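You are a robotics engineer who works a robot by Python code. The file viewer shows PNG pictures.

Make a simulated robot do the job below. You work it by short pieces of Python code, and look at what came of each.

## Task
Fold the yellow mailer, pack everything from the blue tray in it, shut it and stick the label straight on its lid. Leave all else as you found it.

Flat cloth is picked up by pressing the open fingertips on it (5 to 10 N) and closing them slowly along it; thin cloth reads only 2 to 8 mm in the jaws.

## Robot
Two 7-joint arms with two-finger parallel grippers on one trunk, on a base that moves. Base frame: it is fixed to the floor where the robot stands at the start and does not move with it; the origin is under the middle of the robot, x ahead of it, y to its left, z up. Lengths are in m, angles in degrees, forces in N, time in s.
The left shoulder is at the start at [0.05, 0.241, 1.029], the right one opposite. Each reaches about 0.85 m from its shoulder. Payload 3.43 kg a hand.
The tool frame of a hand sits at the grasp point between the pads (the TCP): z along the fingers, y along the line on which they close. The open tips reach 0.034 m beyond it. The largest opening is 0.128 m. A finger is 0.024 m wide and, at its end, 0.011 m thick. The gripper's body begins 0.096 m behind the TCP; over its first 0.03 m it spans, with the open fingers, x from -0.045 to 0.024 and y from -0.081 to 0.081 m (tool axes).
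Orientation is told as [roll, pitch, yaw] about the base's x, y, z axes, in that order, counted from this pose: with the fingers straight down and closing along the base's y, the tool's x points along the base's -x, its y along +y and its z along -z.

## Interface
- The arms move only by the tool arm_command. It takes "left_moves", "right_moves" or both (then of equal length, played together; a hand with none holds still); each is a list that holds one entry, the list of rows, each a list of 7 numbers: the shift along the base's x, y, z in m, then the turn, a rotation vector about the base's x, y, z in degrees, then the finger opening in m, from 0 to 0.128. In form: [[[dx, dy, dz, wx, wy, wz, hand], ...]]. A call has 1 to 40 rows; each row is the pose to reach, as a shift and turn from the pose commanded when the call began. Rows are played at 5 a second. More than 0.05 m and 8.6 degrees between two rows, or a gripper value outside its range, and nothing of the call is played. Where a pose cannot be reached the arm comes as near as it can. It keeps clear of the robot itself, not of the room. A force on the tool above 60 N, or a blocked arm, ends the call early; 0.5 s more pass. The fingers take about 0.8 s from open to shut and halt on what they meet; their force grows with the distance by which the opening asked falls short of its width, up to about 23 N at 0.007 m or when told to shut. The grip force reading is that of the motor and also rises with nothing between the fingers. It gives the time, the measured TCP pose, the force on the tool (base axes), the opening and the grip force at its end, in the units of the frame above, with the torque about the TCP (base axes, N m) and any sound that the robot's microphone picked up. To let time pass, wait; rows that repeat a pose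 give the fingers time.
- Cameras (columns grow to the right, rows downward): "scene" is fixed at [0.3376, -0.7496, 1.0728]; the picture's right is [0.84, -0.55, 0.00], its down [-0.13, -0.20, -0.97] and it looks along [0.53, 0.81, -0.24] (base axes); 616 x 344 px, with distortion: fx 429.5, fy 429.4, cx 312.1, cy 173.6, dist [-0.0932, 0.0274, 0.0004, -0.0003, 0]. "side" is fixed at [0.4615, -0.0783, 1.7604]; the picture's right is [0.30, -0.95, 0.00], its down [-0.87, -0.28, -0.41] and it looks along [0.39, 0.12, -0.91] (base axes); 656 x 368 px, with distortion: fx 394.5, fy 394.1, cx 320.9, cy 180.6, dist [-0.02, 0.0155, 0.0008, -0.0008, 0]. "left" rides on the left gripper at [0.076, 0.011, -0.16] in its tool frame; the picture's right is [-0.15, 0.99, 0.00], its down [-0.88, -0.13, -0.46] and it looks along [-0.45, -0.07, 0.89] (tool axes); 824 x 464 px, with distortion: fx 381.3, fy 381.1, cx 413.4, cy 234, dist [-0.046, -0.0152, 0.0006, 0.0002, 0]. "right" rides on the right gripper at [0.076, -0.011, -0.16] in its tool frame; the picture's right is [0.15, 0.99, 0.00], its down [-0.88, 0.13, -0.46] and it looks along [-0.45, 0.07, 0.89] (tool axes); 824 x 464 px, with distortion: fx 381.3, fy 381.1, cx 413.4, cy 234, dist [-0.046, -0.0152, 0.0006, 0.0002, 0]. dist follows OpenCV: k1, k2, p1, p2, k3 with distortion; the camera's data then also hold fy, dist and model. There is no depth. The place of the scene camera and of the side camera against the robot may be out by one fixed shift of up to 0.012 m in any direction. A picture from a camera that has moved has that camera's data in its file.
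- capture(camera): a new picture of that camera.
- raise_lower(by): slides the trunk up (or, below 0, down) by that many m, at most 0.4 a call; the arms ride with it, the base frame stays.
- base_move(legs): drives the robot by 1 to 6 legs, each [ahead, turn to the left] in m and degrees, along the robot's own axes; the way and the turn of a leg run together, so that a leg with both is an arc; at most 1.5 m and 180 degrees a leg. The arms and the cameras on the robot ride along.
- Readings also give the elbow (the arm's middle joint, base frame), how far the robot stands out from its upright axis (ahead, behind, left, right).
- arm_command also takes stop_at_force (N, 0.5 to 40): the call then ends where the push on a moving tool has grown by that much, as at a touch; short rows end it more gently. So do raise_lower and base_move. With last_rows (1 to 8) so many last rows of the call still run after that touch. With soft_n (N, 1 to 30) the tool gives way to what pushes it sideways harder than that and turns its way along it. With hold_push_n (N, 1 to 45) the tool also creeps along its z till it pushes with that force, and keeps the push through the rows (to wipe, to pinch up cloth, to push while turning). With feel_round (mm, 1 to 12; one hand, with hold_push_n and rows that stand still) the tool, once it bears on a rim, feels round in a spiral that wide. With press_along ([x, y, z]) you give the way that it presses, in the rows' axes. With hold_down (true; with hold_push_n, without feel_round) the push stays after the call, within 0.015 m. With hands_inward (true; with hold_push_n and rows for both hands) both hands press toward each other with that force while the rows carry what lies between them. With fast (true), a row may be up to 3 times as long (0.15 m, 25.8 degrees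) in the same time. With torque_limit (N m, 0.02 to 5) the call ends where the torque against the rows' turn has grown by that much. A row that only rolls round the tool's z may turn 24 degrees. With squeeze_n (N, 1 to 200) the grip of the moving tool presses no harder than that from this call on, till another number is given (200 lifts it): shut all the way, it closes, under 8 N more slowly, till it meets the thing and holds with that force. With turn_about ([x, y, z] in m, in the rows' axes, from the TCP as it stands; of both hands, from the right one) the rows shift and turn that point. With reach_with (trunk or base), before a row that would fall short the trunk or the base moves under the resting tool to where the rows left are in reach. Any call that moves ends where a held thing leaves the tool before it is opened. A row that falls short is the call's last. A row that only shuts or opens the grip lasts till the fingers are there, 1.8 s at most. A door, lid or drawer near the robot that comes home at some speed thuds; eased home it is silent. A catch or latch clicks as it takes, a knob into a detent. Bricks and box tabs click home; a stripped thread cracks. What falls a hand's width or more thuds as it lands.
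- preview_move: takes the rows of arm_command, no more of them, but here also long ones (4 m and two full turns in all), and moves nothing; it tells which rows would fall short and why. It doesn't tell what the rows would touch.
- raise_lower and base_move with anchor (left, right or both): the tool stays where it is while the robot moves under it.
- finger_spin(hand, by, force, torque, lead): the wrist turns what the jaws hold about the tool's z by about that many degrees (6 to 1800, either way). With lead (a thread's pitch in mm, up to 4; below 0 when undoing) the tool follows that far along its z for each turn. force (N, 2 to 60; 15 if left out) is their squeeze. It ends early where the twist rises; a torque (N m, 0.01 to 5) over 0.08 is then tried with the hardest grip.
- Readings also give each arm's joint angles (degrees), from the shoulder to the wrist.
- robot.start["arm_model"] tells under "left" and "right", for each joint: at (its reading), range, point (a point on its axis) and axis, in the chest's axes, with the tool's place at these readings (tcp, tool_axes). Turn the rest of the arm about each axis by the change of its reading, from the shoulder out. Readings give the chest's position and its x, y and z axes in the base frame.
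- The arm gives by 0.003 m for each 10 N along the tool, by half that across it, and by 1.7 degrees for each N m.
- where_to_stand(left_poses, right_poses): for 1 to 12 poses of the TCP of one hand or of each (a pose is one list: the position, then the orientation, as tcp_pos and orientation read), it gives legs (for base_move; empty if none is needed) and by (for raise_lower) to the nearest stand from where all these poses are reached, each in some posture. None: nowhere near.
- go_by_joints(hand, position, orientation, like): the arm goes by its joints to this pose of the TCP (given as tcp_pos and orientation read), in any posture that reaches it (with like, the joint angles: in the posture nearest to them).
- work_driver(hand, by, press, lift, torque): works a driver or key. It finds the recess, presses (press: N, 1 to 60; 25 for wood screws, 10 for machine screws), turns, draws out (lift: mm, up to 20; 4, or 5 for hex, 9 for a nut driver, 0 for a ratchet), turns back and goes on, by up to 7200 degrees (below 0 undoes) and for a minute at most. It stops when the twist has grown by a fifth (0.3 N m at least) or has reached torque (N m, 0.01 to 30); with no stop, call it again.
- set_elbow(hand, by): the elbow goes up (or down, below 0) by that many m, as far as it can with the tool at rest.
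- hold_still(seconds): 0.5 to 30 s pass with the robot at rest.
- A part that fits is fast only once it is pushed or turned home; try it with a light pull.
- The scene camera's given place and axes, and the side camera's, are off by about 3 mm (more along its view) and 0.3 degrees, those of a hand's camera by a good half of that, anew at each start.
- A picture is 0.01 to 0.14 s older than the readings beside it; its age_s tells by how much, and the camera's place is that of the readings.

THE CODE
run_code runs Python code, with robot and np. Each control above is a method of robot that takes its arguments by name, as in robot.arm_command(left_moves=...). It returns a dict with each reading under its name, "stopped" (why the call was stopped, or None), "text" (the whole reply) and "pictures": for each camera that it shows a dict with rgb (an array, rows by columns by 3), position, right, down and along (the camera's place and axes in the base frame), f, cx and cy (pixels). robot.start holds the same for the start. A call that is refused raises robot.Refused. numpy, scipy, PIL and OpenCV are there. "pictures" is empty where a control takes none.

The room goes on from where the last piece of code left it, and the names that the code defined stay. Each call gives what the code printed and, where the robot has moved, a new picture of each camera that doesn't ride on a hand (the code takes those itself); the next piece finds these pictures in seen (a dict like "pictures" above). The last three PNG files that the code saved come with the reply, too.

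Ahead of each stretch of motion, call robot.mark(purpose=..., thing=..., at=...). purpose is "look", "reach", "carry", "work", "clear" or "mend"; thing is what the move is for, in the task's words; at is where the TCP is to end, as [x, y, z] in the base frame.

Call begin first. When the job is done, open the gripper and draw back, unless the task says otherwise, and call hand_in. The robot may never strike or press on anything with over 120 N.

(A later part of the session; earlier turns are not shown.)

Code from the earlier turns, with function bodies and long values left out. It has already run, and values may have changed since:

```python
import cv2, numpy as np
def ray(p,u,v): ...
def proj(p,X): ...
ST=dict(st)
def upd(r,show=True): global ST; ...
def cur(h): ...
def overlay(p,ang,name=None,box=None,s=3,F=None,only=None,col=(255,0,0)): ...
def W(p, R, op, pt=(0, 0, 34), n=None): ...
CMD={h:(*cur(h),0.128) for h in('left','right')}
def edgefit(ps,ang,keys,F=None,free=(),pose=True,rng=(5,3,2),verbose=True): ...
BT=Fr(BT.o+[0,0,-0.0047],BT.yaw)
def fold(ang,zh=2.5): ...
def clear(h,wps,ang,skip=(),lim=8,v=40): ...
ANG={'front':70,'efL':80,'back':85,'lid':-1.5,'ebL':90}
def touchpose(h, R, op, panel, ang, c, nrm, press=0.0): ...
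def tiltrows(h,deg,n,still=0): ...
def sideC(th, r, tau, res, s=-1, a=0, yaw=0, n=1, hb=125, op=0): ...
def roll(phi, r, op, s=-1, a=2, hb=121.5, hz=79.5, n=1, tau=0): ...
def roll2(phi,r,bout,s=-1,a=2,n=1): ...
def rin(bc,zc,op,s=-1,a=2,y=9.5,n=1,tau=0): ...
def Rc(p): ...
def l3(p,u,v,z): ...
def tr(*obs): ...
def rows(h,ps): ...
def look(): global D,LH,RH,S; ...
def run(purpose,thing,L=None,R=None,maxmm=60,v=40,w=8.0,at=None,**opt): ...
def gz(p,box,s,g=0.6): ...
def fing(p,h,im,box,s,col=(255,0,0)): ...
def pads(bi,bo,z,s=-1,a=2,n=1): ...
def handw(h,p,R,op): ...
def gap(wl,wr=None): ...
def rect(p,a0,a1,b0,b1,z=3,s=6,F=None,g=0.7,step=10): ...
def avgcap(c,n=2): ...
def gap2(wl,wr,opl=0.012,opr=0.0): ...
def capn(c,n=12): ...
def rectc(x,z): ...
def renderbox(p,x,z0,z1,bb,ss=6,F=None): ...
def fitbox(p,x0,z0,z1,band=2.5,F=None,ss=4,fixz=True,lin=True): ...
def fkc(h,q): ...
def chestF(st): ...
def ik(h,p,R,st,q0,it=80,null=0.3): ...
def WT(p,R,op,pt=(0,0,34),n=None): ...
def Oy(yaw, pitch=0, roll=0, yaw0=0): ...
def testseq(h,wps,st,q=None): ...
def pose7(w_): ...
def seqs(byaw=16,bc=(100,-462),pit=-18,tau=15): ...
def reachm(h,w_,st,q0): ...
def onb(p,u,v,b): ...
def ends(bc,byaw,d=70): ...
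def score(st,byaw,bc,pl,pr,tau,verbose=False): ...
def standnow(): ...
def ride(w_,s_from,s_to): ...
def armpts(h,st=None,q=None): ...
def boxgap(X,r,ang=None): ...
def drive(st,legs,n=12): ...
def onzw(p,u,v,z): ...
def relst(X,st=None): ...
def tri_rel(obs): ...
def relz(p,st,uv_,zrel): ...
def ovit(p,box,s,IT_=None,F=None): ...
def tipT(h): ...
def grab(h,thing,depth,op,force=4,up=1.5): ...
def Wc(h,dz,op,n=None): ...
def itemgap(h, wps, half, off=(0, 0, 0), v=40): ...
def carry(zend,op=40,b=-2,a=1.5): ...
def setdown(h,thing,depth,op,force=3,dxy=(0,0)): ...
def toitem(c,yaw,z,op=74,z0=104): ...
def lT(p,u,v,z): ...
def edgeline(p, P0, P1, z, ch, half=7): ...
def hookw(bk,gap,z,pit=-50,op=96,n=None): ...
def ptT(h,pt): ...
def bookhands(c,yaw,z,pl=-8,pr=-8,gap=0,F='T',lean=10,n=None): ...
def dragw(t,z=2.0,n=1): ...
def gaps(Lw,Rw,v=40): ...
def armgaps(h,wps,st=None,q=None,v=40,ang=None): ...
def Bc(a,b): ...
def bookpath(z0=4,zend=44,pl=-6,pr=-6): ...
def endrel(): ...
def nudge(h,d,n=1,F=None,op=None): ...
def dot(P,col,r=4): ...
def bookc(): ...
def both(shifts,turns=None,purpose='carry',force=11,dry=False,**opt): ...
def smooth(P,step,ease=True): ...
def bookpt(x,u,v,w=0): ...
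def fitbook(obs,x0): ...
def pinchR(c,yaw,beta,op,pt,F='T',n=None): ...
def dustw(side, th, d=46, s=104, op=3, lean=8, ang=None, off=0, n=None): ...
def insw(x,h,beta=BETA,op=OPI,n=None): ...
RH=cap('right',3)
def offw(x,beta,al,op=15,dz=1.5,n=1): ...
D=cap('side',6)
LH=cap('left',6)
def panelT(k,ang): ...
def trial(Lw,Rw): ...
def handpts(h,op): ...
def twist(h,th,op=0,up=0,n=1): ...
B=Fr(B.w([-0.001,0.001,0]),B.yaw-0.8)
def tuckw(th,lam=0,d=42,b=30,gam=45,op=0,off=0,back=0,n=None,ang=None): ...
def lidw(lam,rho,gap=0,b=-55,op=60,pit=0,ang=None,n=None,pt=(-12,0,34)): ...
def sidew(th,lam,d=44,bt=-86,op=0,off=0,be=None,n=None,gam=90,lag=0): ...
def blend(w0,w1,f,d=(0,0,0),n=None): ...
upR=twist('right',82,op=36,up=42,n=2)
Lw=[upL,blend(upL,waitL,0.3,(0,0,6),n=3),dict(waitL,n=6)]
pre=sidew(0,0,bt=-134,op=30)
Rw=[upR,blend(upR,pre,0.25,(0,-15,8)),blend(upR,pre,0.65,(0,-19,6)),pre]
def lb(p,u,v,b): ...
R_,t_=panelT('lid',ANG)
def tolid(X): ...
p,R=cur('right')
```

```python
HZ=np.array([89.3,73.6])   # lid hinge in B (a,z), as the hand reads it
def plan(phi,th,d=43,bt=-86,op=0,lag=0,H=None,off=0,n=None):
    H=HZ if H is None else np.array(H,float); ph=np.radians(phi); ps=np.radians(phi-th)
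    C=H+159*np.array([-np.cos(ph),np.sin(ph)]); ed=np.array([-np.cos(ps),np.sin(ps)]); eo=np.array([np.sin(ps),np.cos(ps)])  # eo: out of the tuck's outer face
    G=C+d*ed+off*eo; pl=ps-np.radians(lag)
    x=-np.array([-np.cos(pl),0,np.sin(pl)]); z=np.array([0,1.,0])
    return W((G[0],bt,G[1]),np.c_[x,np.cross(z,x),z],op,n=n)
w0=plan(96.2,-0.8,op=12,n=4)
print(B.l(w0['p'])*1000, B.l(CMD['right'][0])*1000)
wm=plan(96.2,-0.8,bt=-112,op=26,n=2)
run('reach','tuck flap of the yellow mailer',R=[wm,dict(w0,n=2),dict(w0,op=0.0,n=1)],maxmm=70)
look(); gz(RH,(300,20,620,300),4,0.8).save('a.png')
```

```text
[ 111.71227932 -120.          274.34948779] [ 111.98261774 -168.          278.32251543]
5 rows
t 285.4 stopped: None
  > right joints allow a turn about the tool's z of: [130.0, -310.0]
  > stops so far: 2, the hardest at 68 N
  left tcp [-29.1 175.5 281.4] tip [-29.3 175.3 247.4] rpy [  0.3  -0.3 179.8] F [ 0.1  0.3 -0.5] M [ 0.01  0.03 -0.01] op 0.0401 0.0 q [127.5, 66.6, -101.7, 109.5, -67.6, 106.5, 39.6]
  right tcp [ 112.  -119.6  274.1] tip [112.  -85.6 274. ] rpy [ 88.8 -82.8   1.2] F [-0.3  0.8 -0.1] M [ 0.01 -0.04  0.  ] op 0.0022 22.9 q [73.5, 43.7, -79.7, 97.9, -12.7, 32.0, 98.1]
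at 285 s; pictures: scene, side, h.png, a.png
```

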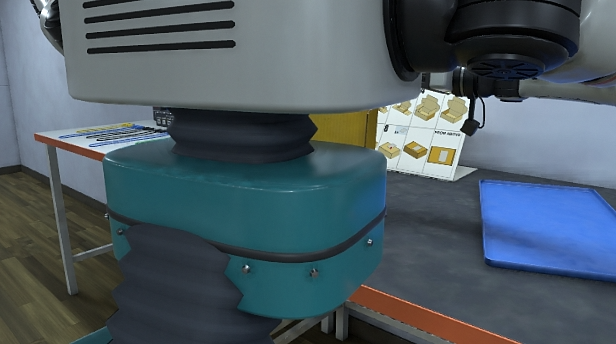

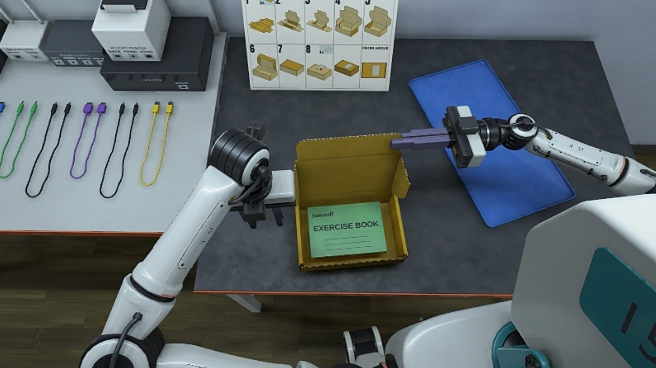

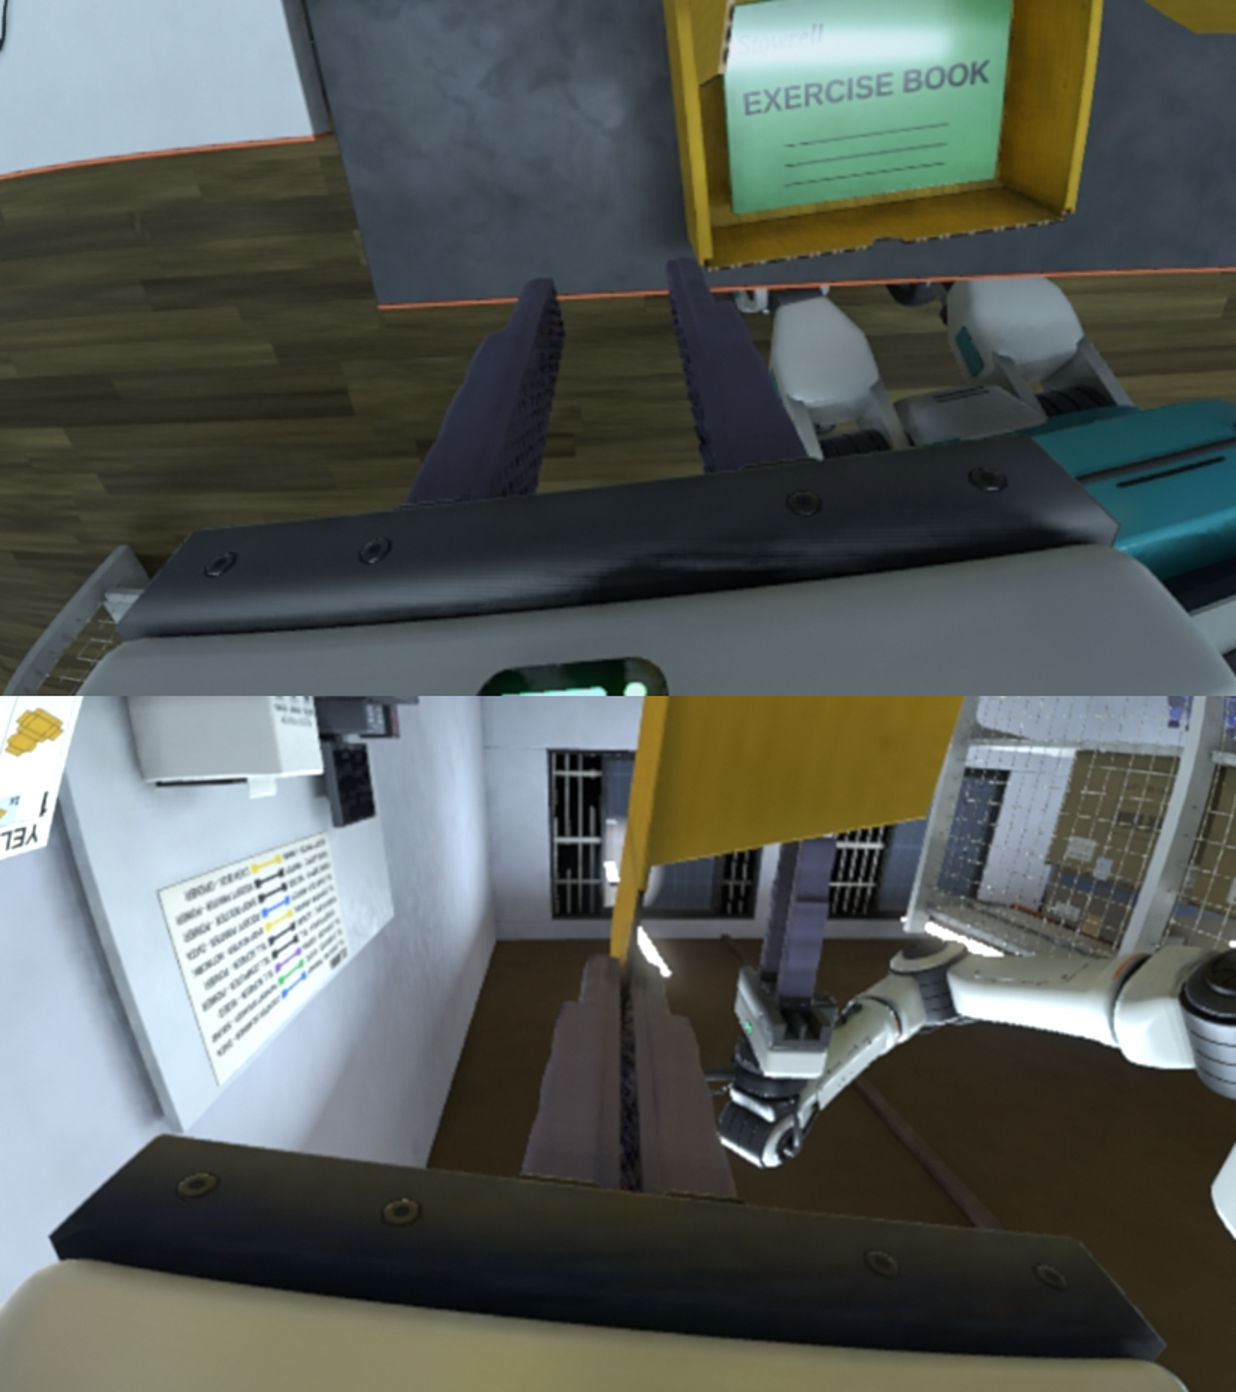

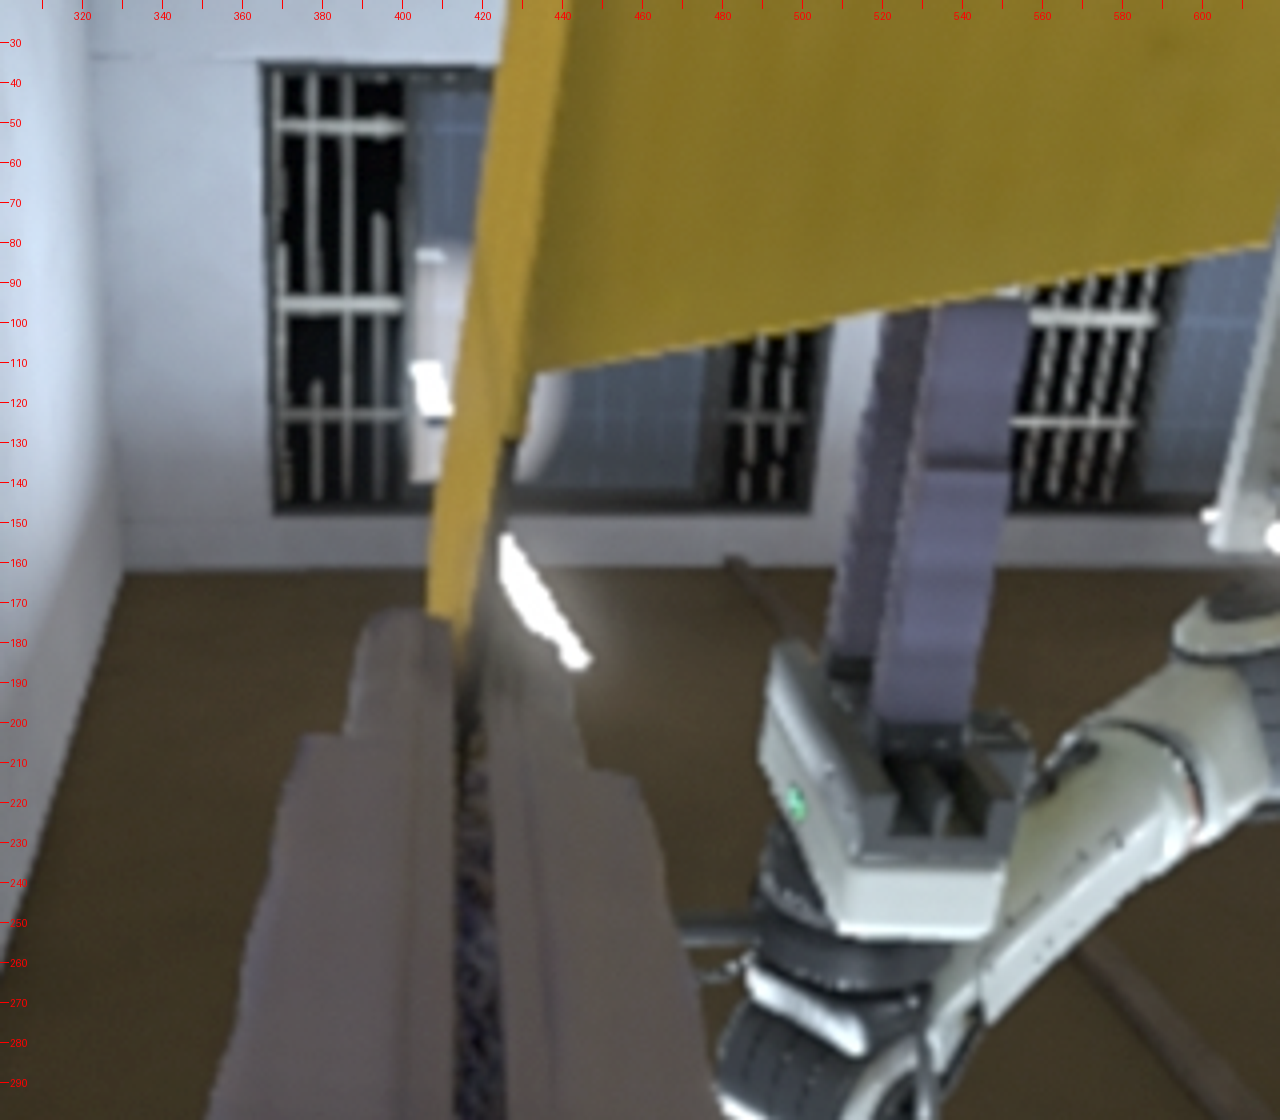

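```python
def intool(h,Xb):
    p,R=cur(h); return (R.T@(B.w(np.array(Xb)/1000)-p)*1000).round(1)
for nm,(u,v),b in [('crease end',(426.8,129),-113.5),('dust root',(433,112.7),-115),('dust corner',(617,80),-125.5)]:
    X=lb(RH,u,v,b); print(nm,X,intool('right',X))
RH0=RH
P=smooth([(96.2,-0.8,0),(84,12,1),(70,30,2),(54,58,2)],6.0)
P=np.array(P); 
ws=[plan(a,b,lag=c,n=1) for a,b,c in P]
print(P.round(1).tolist())
run('work','tuck flap and lid of the yellow mailer',R=ws,maxmm=200)
look(); gz(RH,(200,0,824,400),2,0.8).save('a.png'); print(BT.l(np.array(ST['right_elbow']))*1000)
```

```text
crease end [ 108.4 -113.5  233.1] [41.1 -1.6  6.2]
dust root [ 106.1 -115.   226. ] [48.4 -0.2  4.8]
dust corner [  36.4 -125.5  209.8] [73.3 66.9 -5.7]
[[94.8, 0.6, 0.1], [92.0, 3.3, 0.4], [88.2, 7.3, 0.7], [84.5, 11.4, 1.0], [80.9, 15.6, 1.3], [77.4, 20.0, 1.6], [74.0, 24.4, 1.9], [70.8, 28.9, 2.0], [67.7, 33.5, 2.0], [64.8, 38.2, 2.0], [61.9, 42.9, 2.0], [59.2, 47.8, 2.0], [56.6, 52.7, 2.0], [54.8, 56.2, 2.0], [54.0, 58.0, 2.0]]
15 rows
t 288.8 stopped: None
  > right joints allow a turn about the tool's z of: [270.0, -200.0]
  > stops so far: 2, the hardest at 68 N
  left tcp [-29.3 175.3 281.2] tip [-29.4 175.2 247.2] rpy [  0.3  -0.3 179.8] F [ 0.1 -0.3 -0.1] M [-0.01  0.   -0.01] op 0.0401 0.0 q [127.5, 66.7, -101.7, 109.6, -67.7, 106.4, 39.6]
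  right tcp [ -41.9 -120.4  206.9] tip [-41.5 -86.4 207.3] rpy [-90.7   7.7 179.1] F [ 7.3 -0.5 19.8] M [ 0.02 -0.55 -0.25] op 0.0031 23.0 q [36.7, 50.3, -60.5, 128.1, -53.1, 18.6, 12.8]
[-143.85556967 -638.11522916  176.5       ]
at 289 s; pictures: scene, side, h.png, a.png
```

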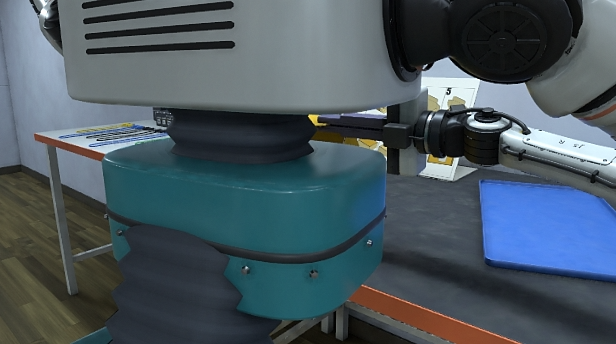

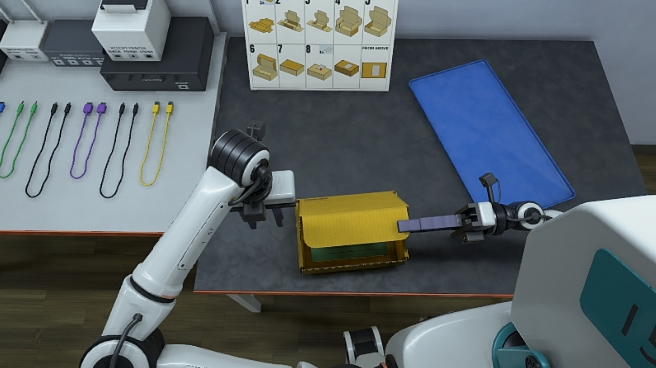

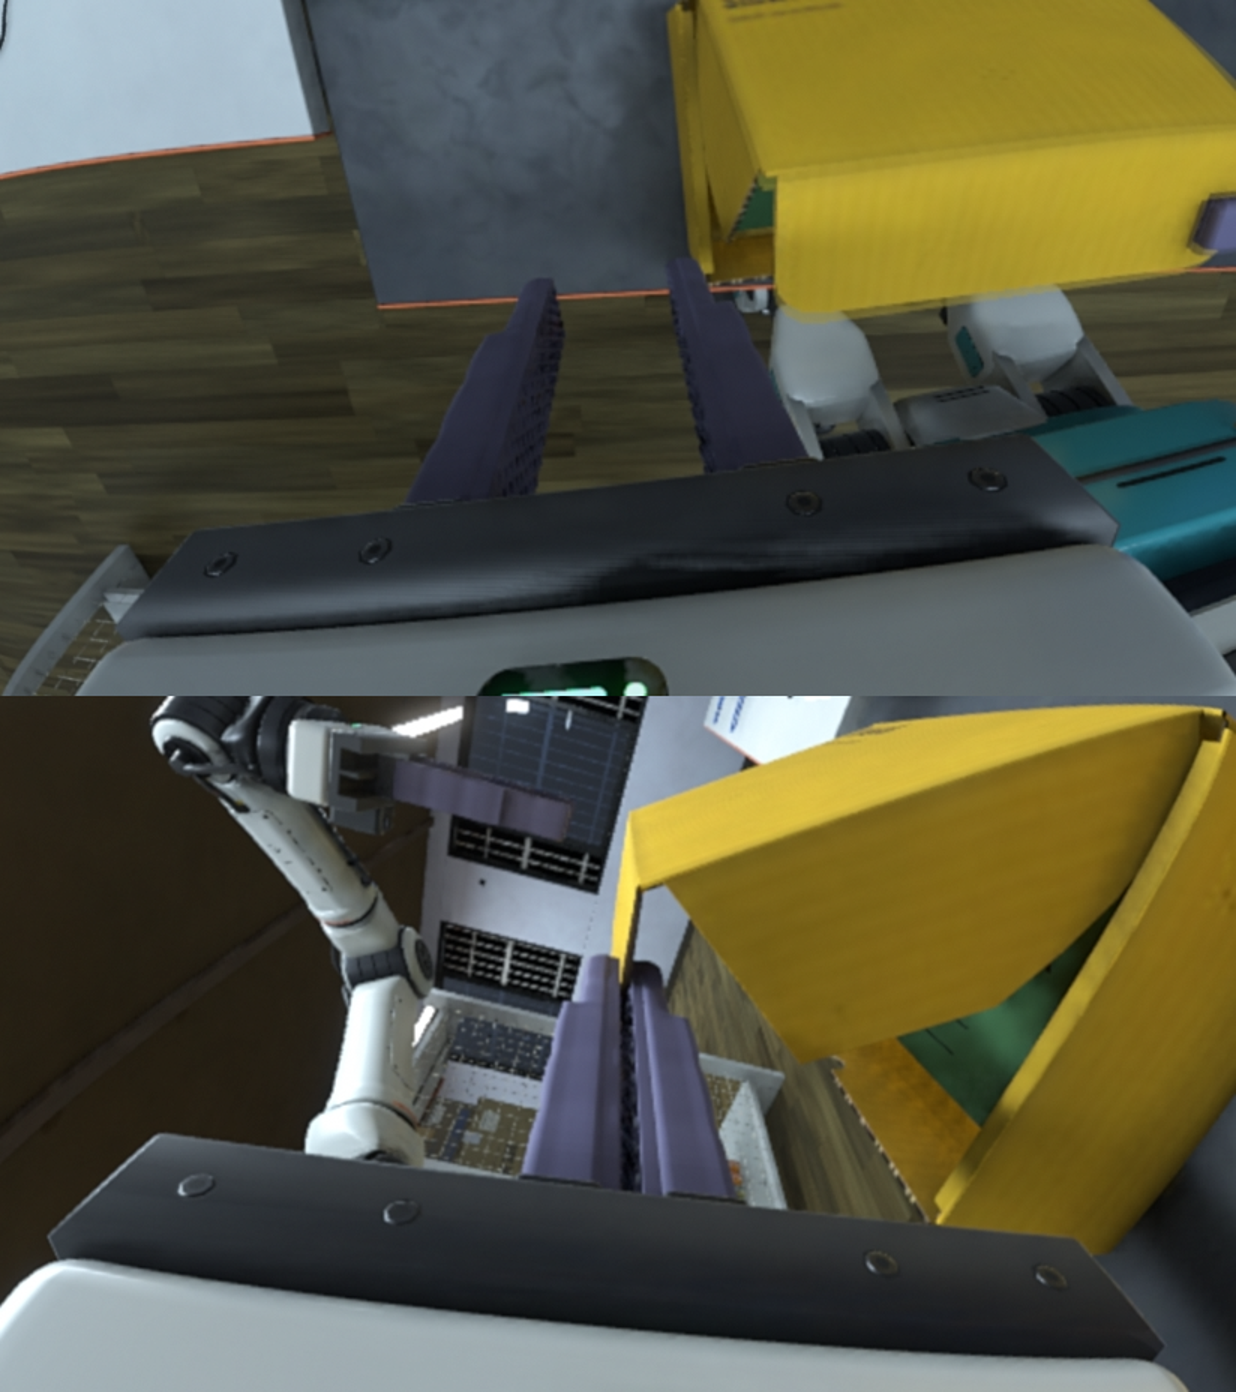

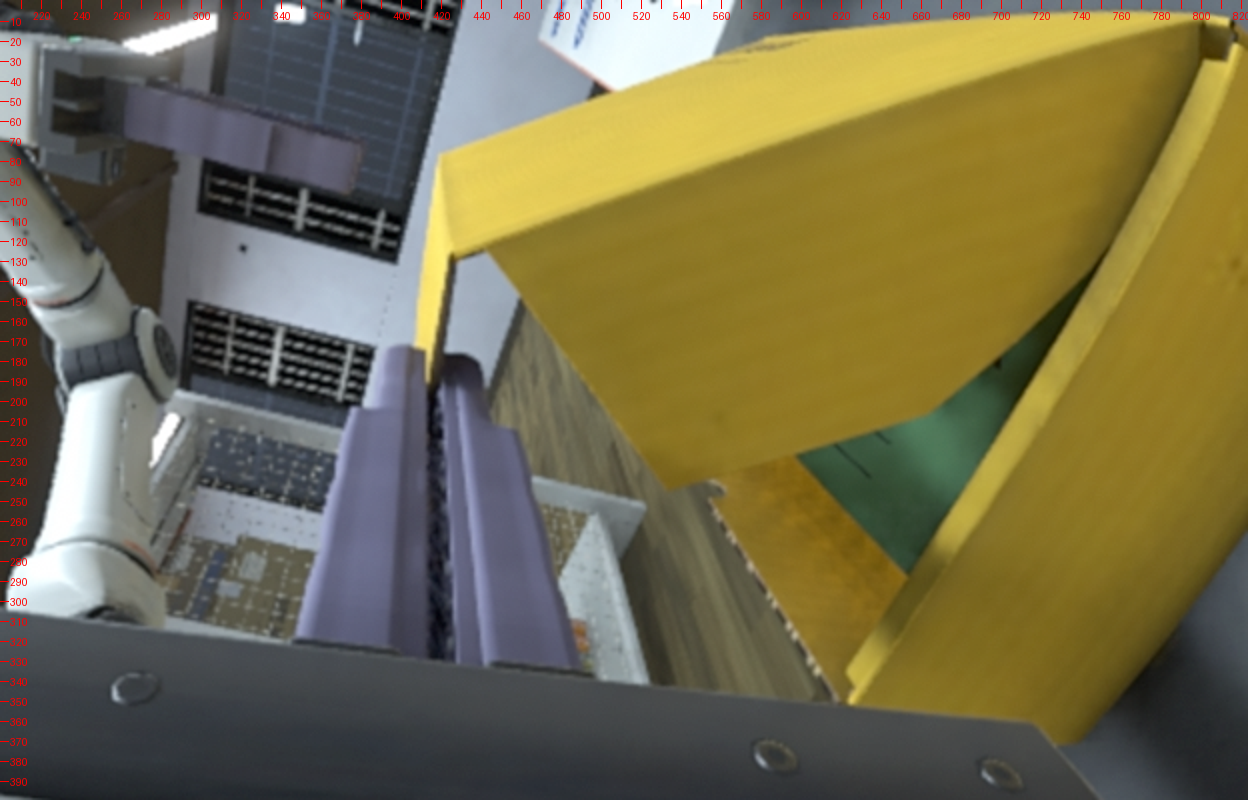

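```python
gz(LH,(420,0,580,200),6,0.7).save('a.png')
gz(RH,(640,0,824,220),6,0.7).save('b.png')
gz(D,(280,170,430,290),8,0.7).save('c.png')
print(B.l(CMD['right'][0])*1000)
```

```text
[ -47.05310928 -120.          199.23417373]
at 289 s; pictures: a.png, b.png, c.png
```

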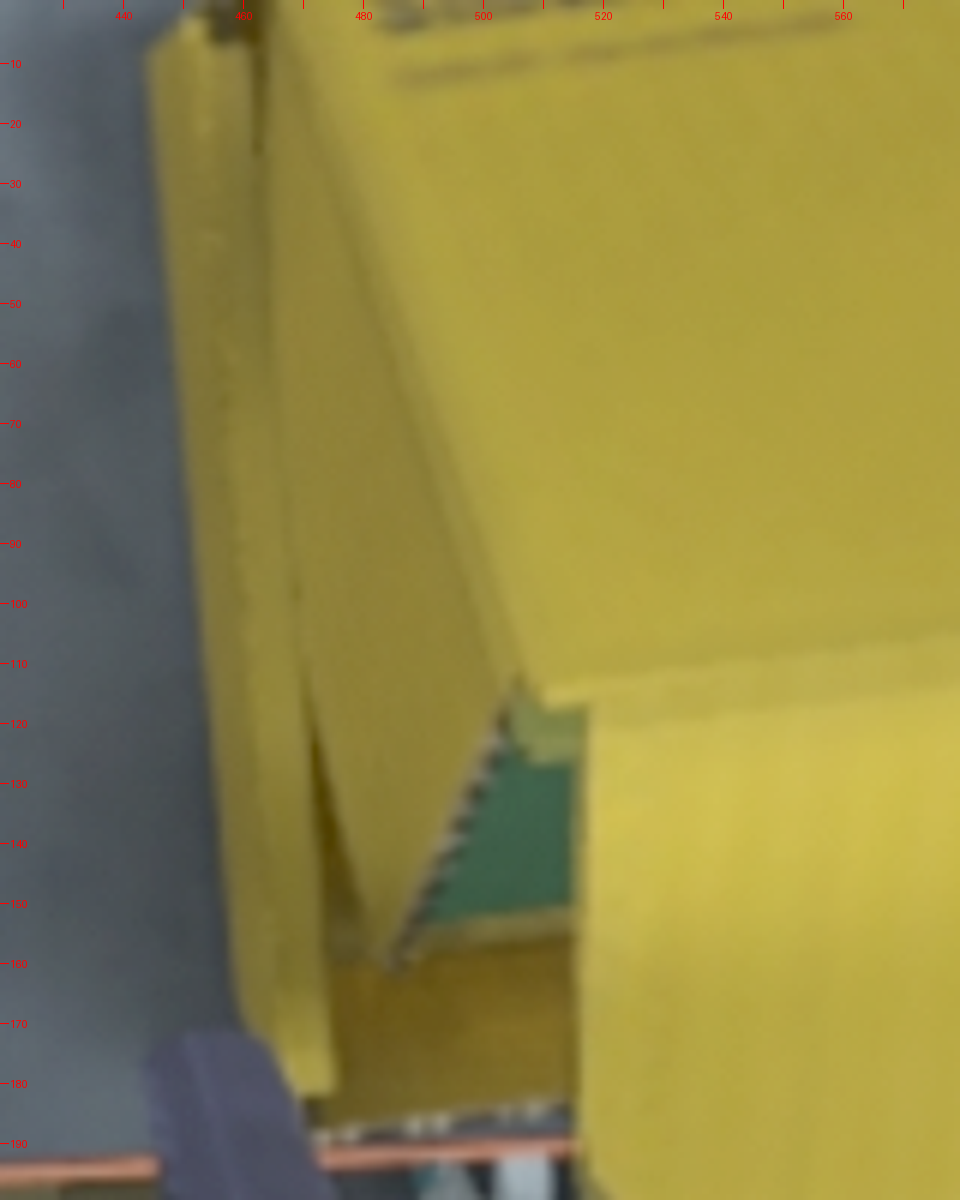

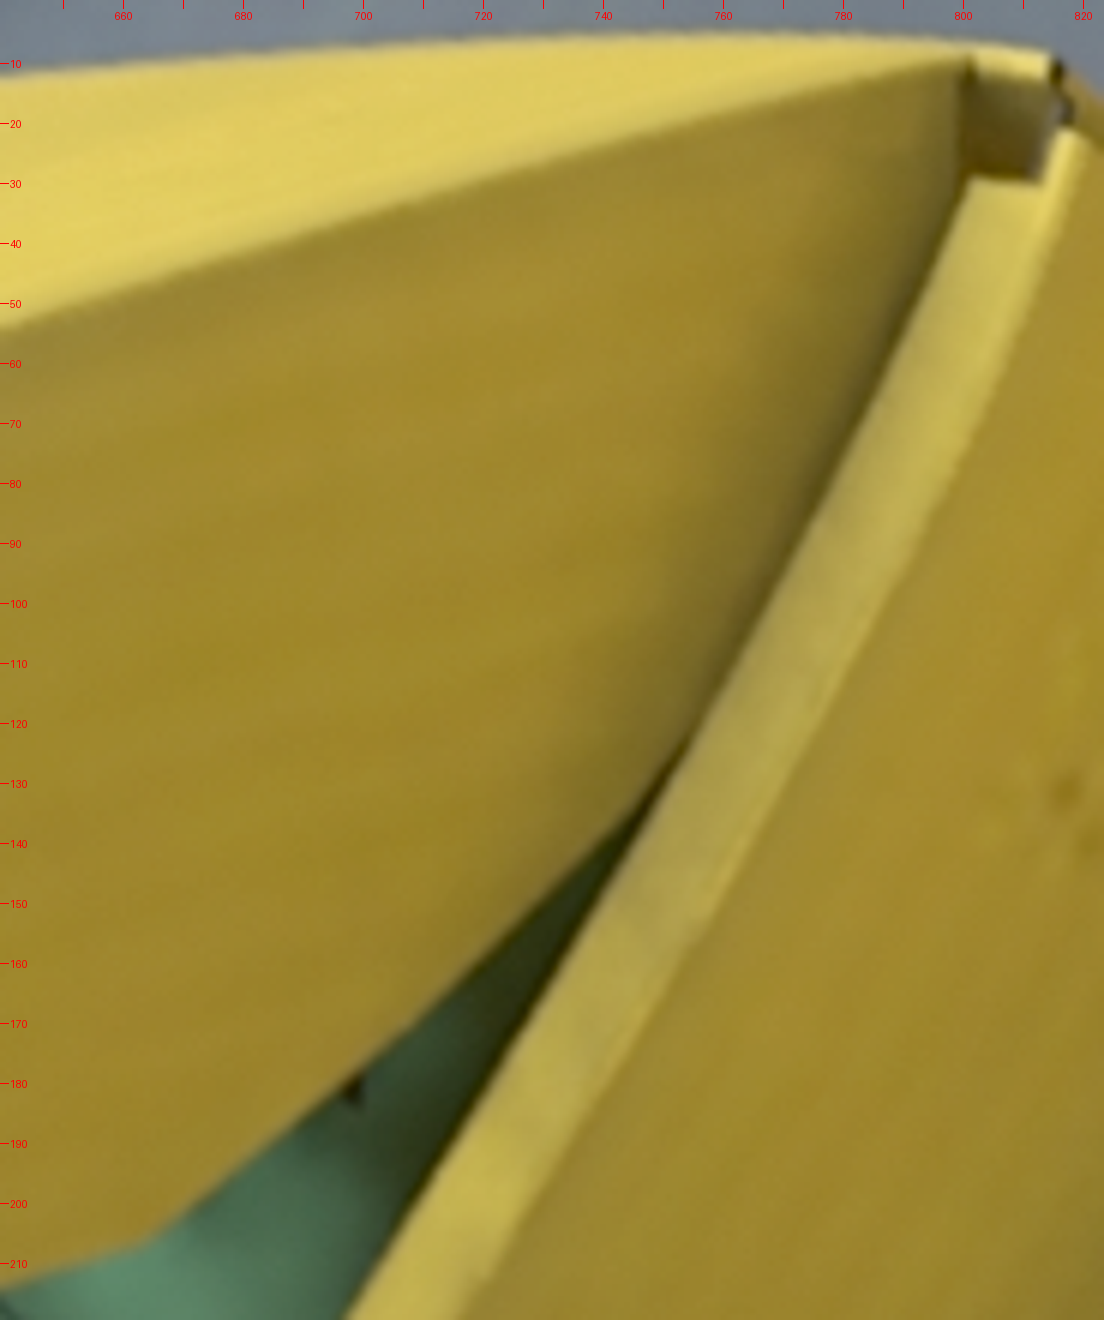

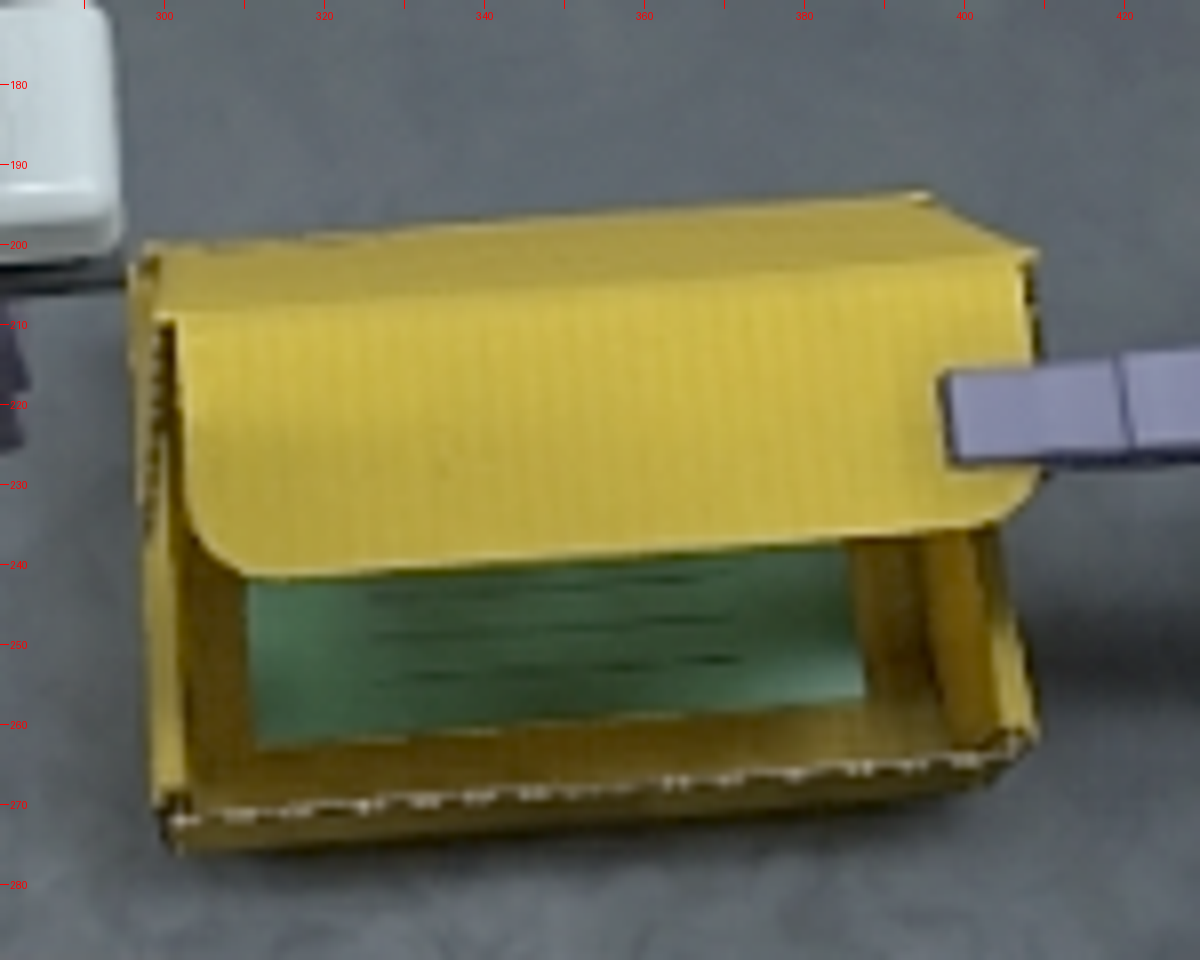

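```python
r=robot.capture(camera='right'); print([k for k in r.keys()]); 
if 'right_contact_force' in r: upd(r)
look()
A2=dict(ANG,lid=41,tuck=58,duL=88,duR=88)
B2,A2=edgefit([D,LH,RH],A2,['front','outL','outR','brL','brR','lid','tuck'],free=('lid','tuck','back','front'),rng=(10,7,5,3,2))
print(A2)
overlay(RH,A2,'a.png',box=(380,0,824,400),s=3,F=B2,only=['lid','tuck','duR','back','outR','brR','front'])
overlay(LH,A2,'b.png',box=(420,0,824,230),s=3,F=B2,only=['lid','tuck','duL','back','outL','brL','front'])
overlay(D,A2,'c.png',box=(280,170,430,290),s=8,F=B2,only=['lid','tuck','duL','back','outL','brL','front','brR'])
```

```text
['stopped', 'text', 'taken', 'pictures']
edgefit [-6.100e+00  1.800e+00  1.000e-01  3.690e+01  6.570e+01  8.570e+01
 -1.099e+02] n [120, 59, 74] med 0.43 | in BT [-18.4   5.4   0. ] 2.06
{'front': np.float64(-109.93520780235225), 'efL': 90, 'back': np.float64(85.69881878785178), 'lid': np.float64(36.93969032445187), 'ebL': 90, 'efR': 90, 'ebR': 90, 'outR': 90, 'brR': 90, 'inR': 90, 'outL': 90, 'brL': 90, 'inL': 90, 'duL': 88, 'duR': 88, 'tuck': np.float64(65.68335482534435)}
at 289 s; pictures: a.png, b.png, c.png
```

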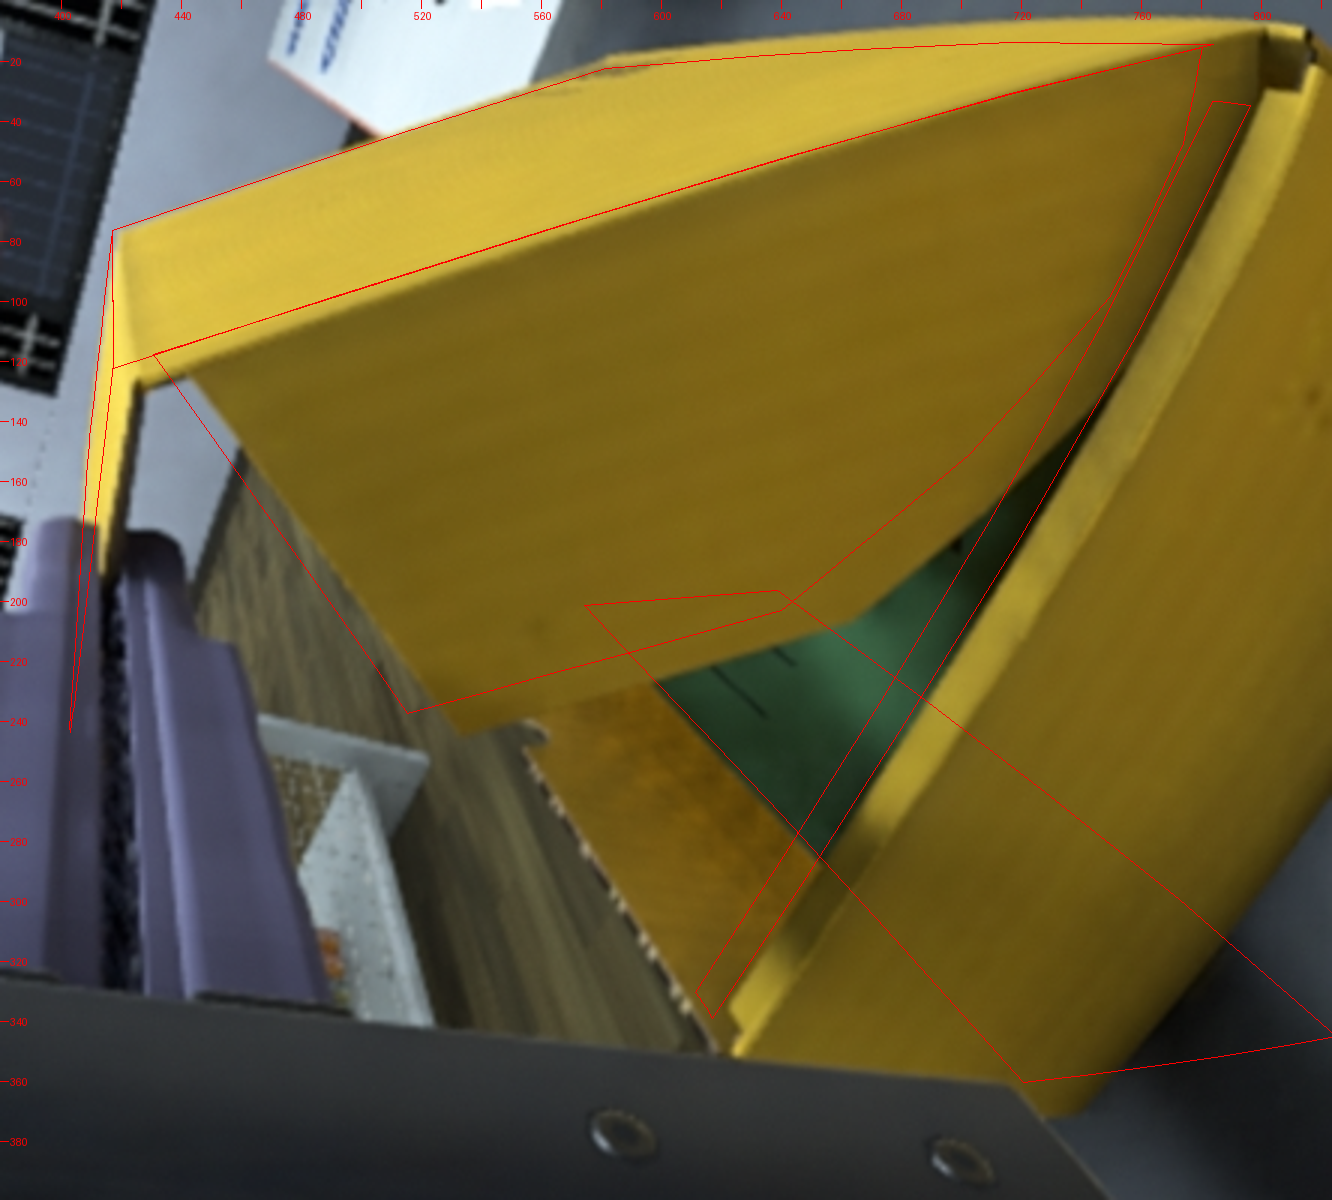

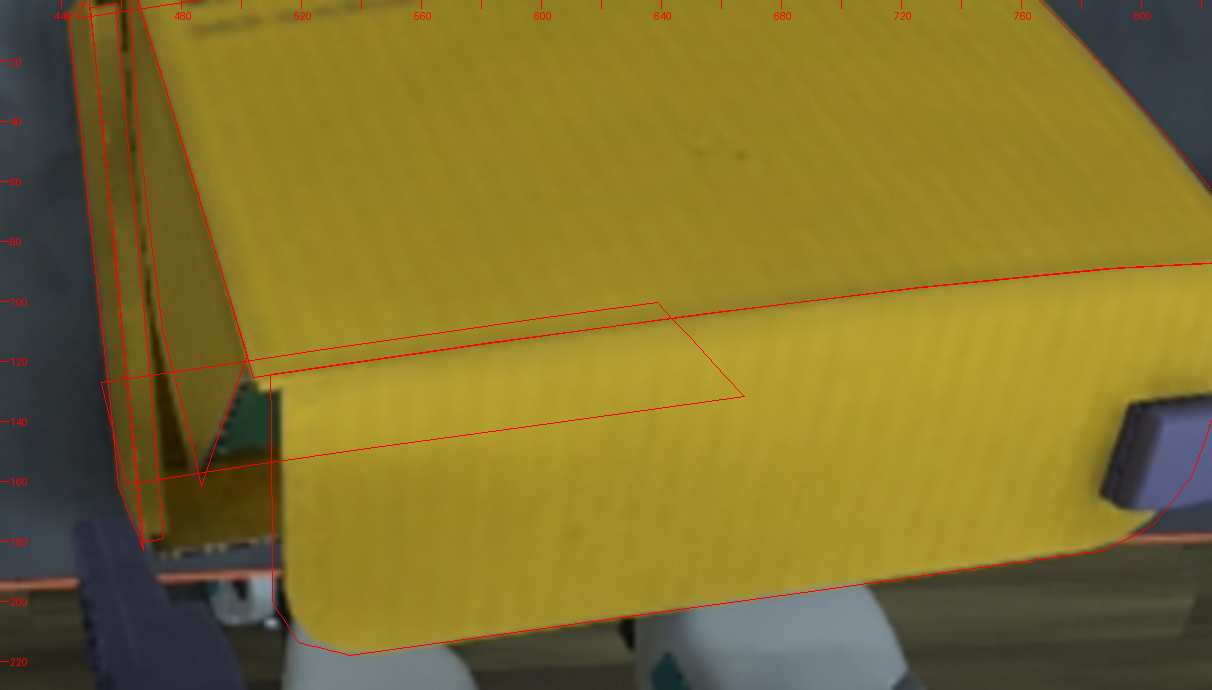

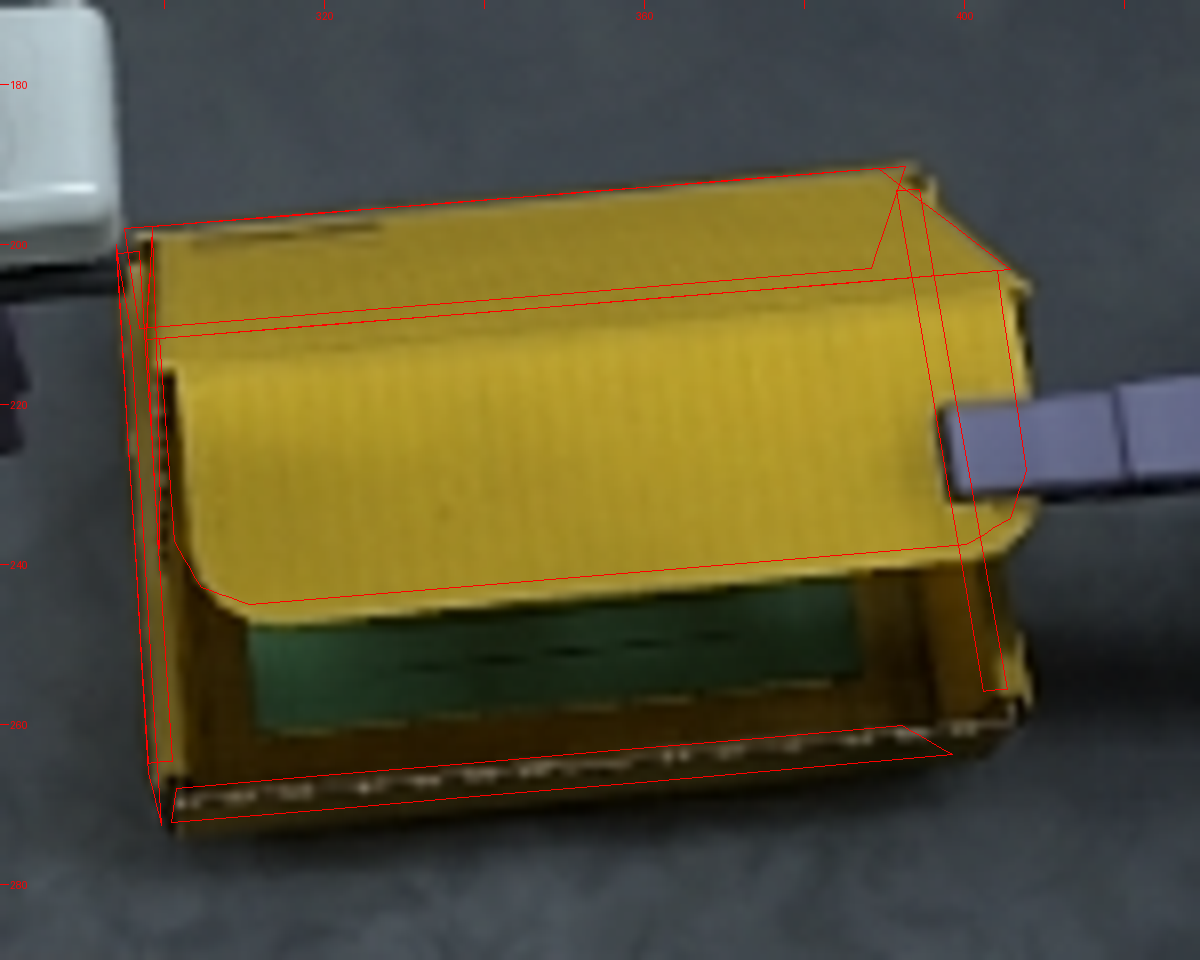

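```python
upd(robot.hold_still(seconds=0.5)); print(B.l(CMD['right'][0])*1000)
look()
A2=dict(ANG,lid=41,tuck=58,duL=88,duR=88)
B2,A2=edgefit([LH,RH],A2,['front','outL','outR','lid','tuck'],free=('lid','tuck','back'),rng=(10,7,5,3,2))
print({k:round(float(A2[k]),1) for k in('lid','tuck','back')})
overlay(RH,A2,'a.png',box=(380,0,824,400),s=3,F=B2,only=['lid','tuck','duR','back','outR','brR','front'])
overlay(LH,A2,'b.png',box=(420,0,824,230),s=3,F=B2,only=['lid','tuck','duL','back','outL','brL','front'])
overlay(D,A2,'c.png',box=(280,170,430,290),s=8,F=B2,only=['lid','tuck','duL','back','outL','brL','front','brR'])
```

```text
t 289.8 stopped: None
  > stops so far: 2, the hardest at 68 N
  left tcp [-30.4 176.  280.1] tip [-30.6 175.9 246.1] rpy [  0.3  -0.3 179.8] F [-0.3 -0.4 -0.7] M [0.   0.   0.05] op 0.0401 0.0 q [127.6, 66.6, -101.7, 109.5, -67.6, 106.5, 39.6]
  right tcp [ -49.7 -121.   202.1] tip [-50.  -87.  202.2] rpy [ -90.2    6.5 -179.6] F [-2.8 -1.2  3.1] M [-0.01  0.04  0.24] op 0.0018 23.1 q [36.6, 50.4, -61.2, 128.0, -52.9, 19.5, 13.3]
[ -47.05310928 -120.          199.23417373]
edgefit [-1.2  7.   1.5 37.4 62.9 86.2] n [48, 70] med 0.47 | in BT [-13.6  10.8   0. ] 3.46
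{'lid': 37.4, 'tuck': 62.9, 'back': 86.2}
at 290 s; pictures: scene, side, a.png, b.png, c.png
```

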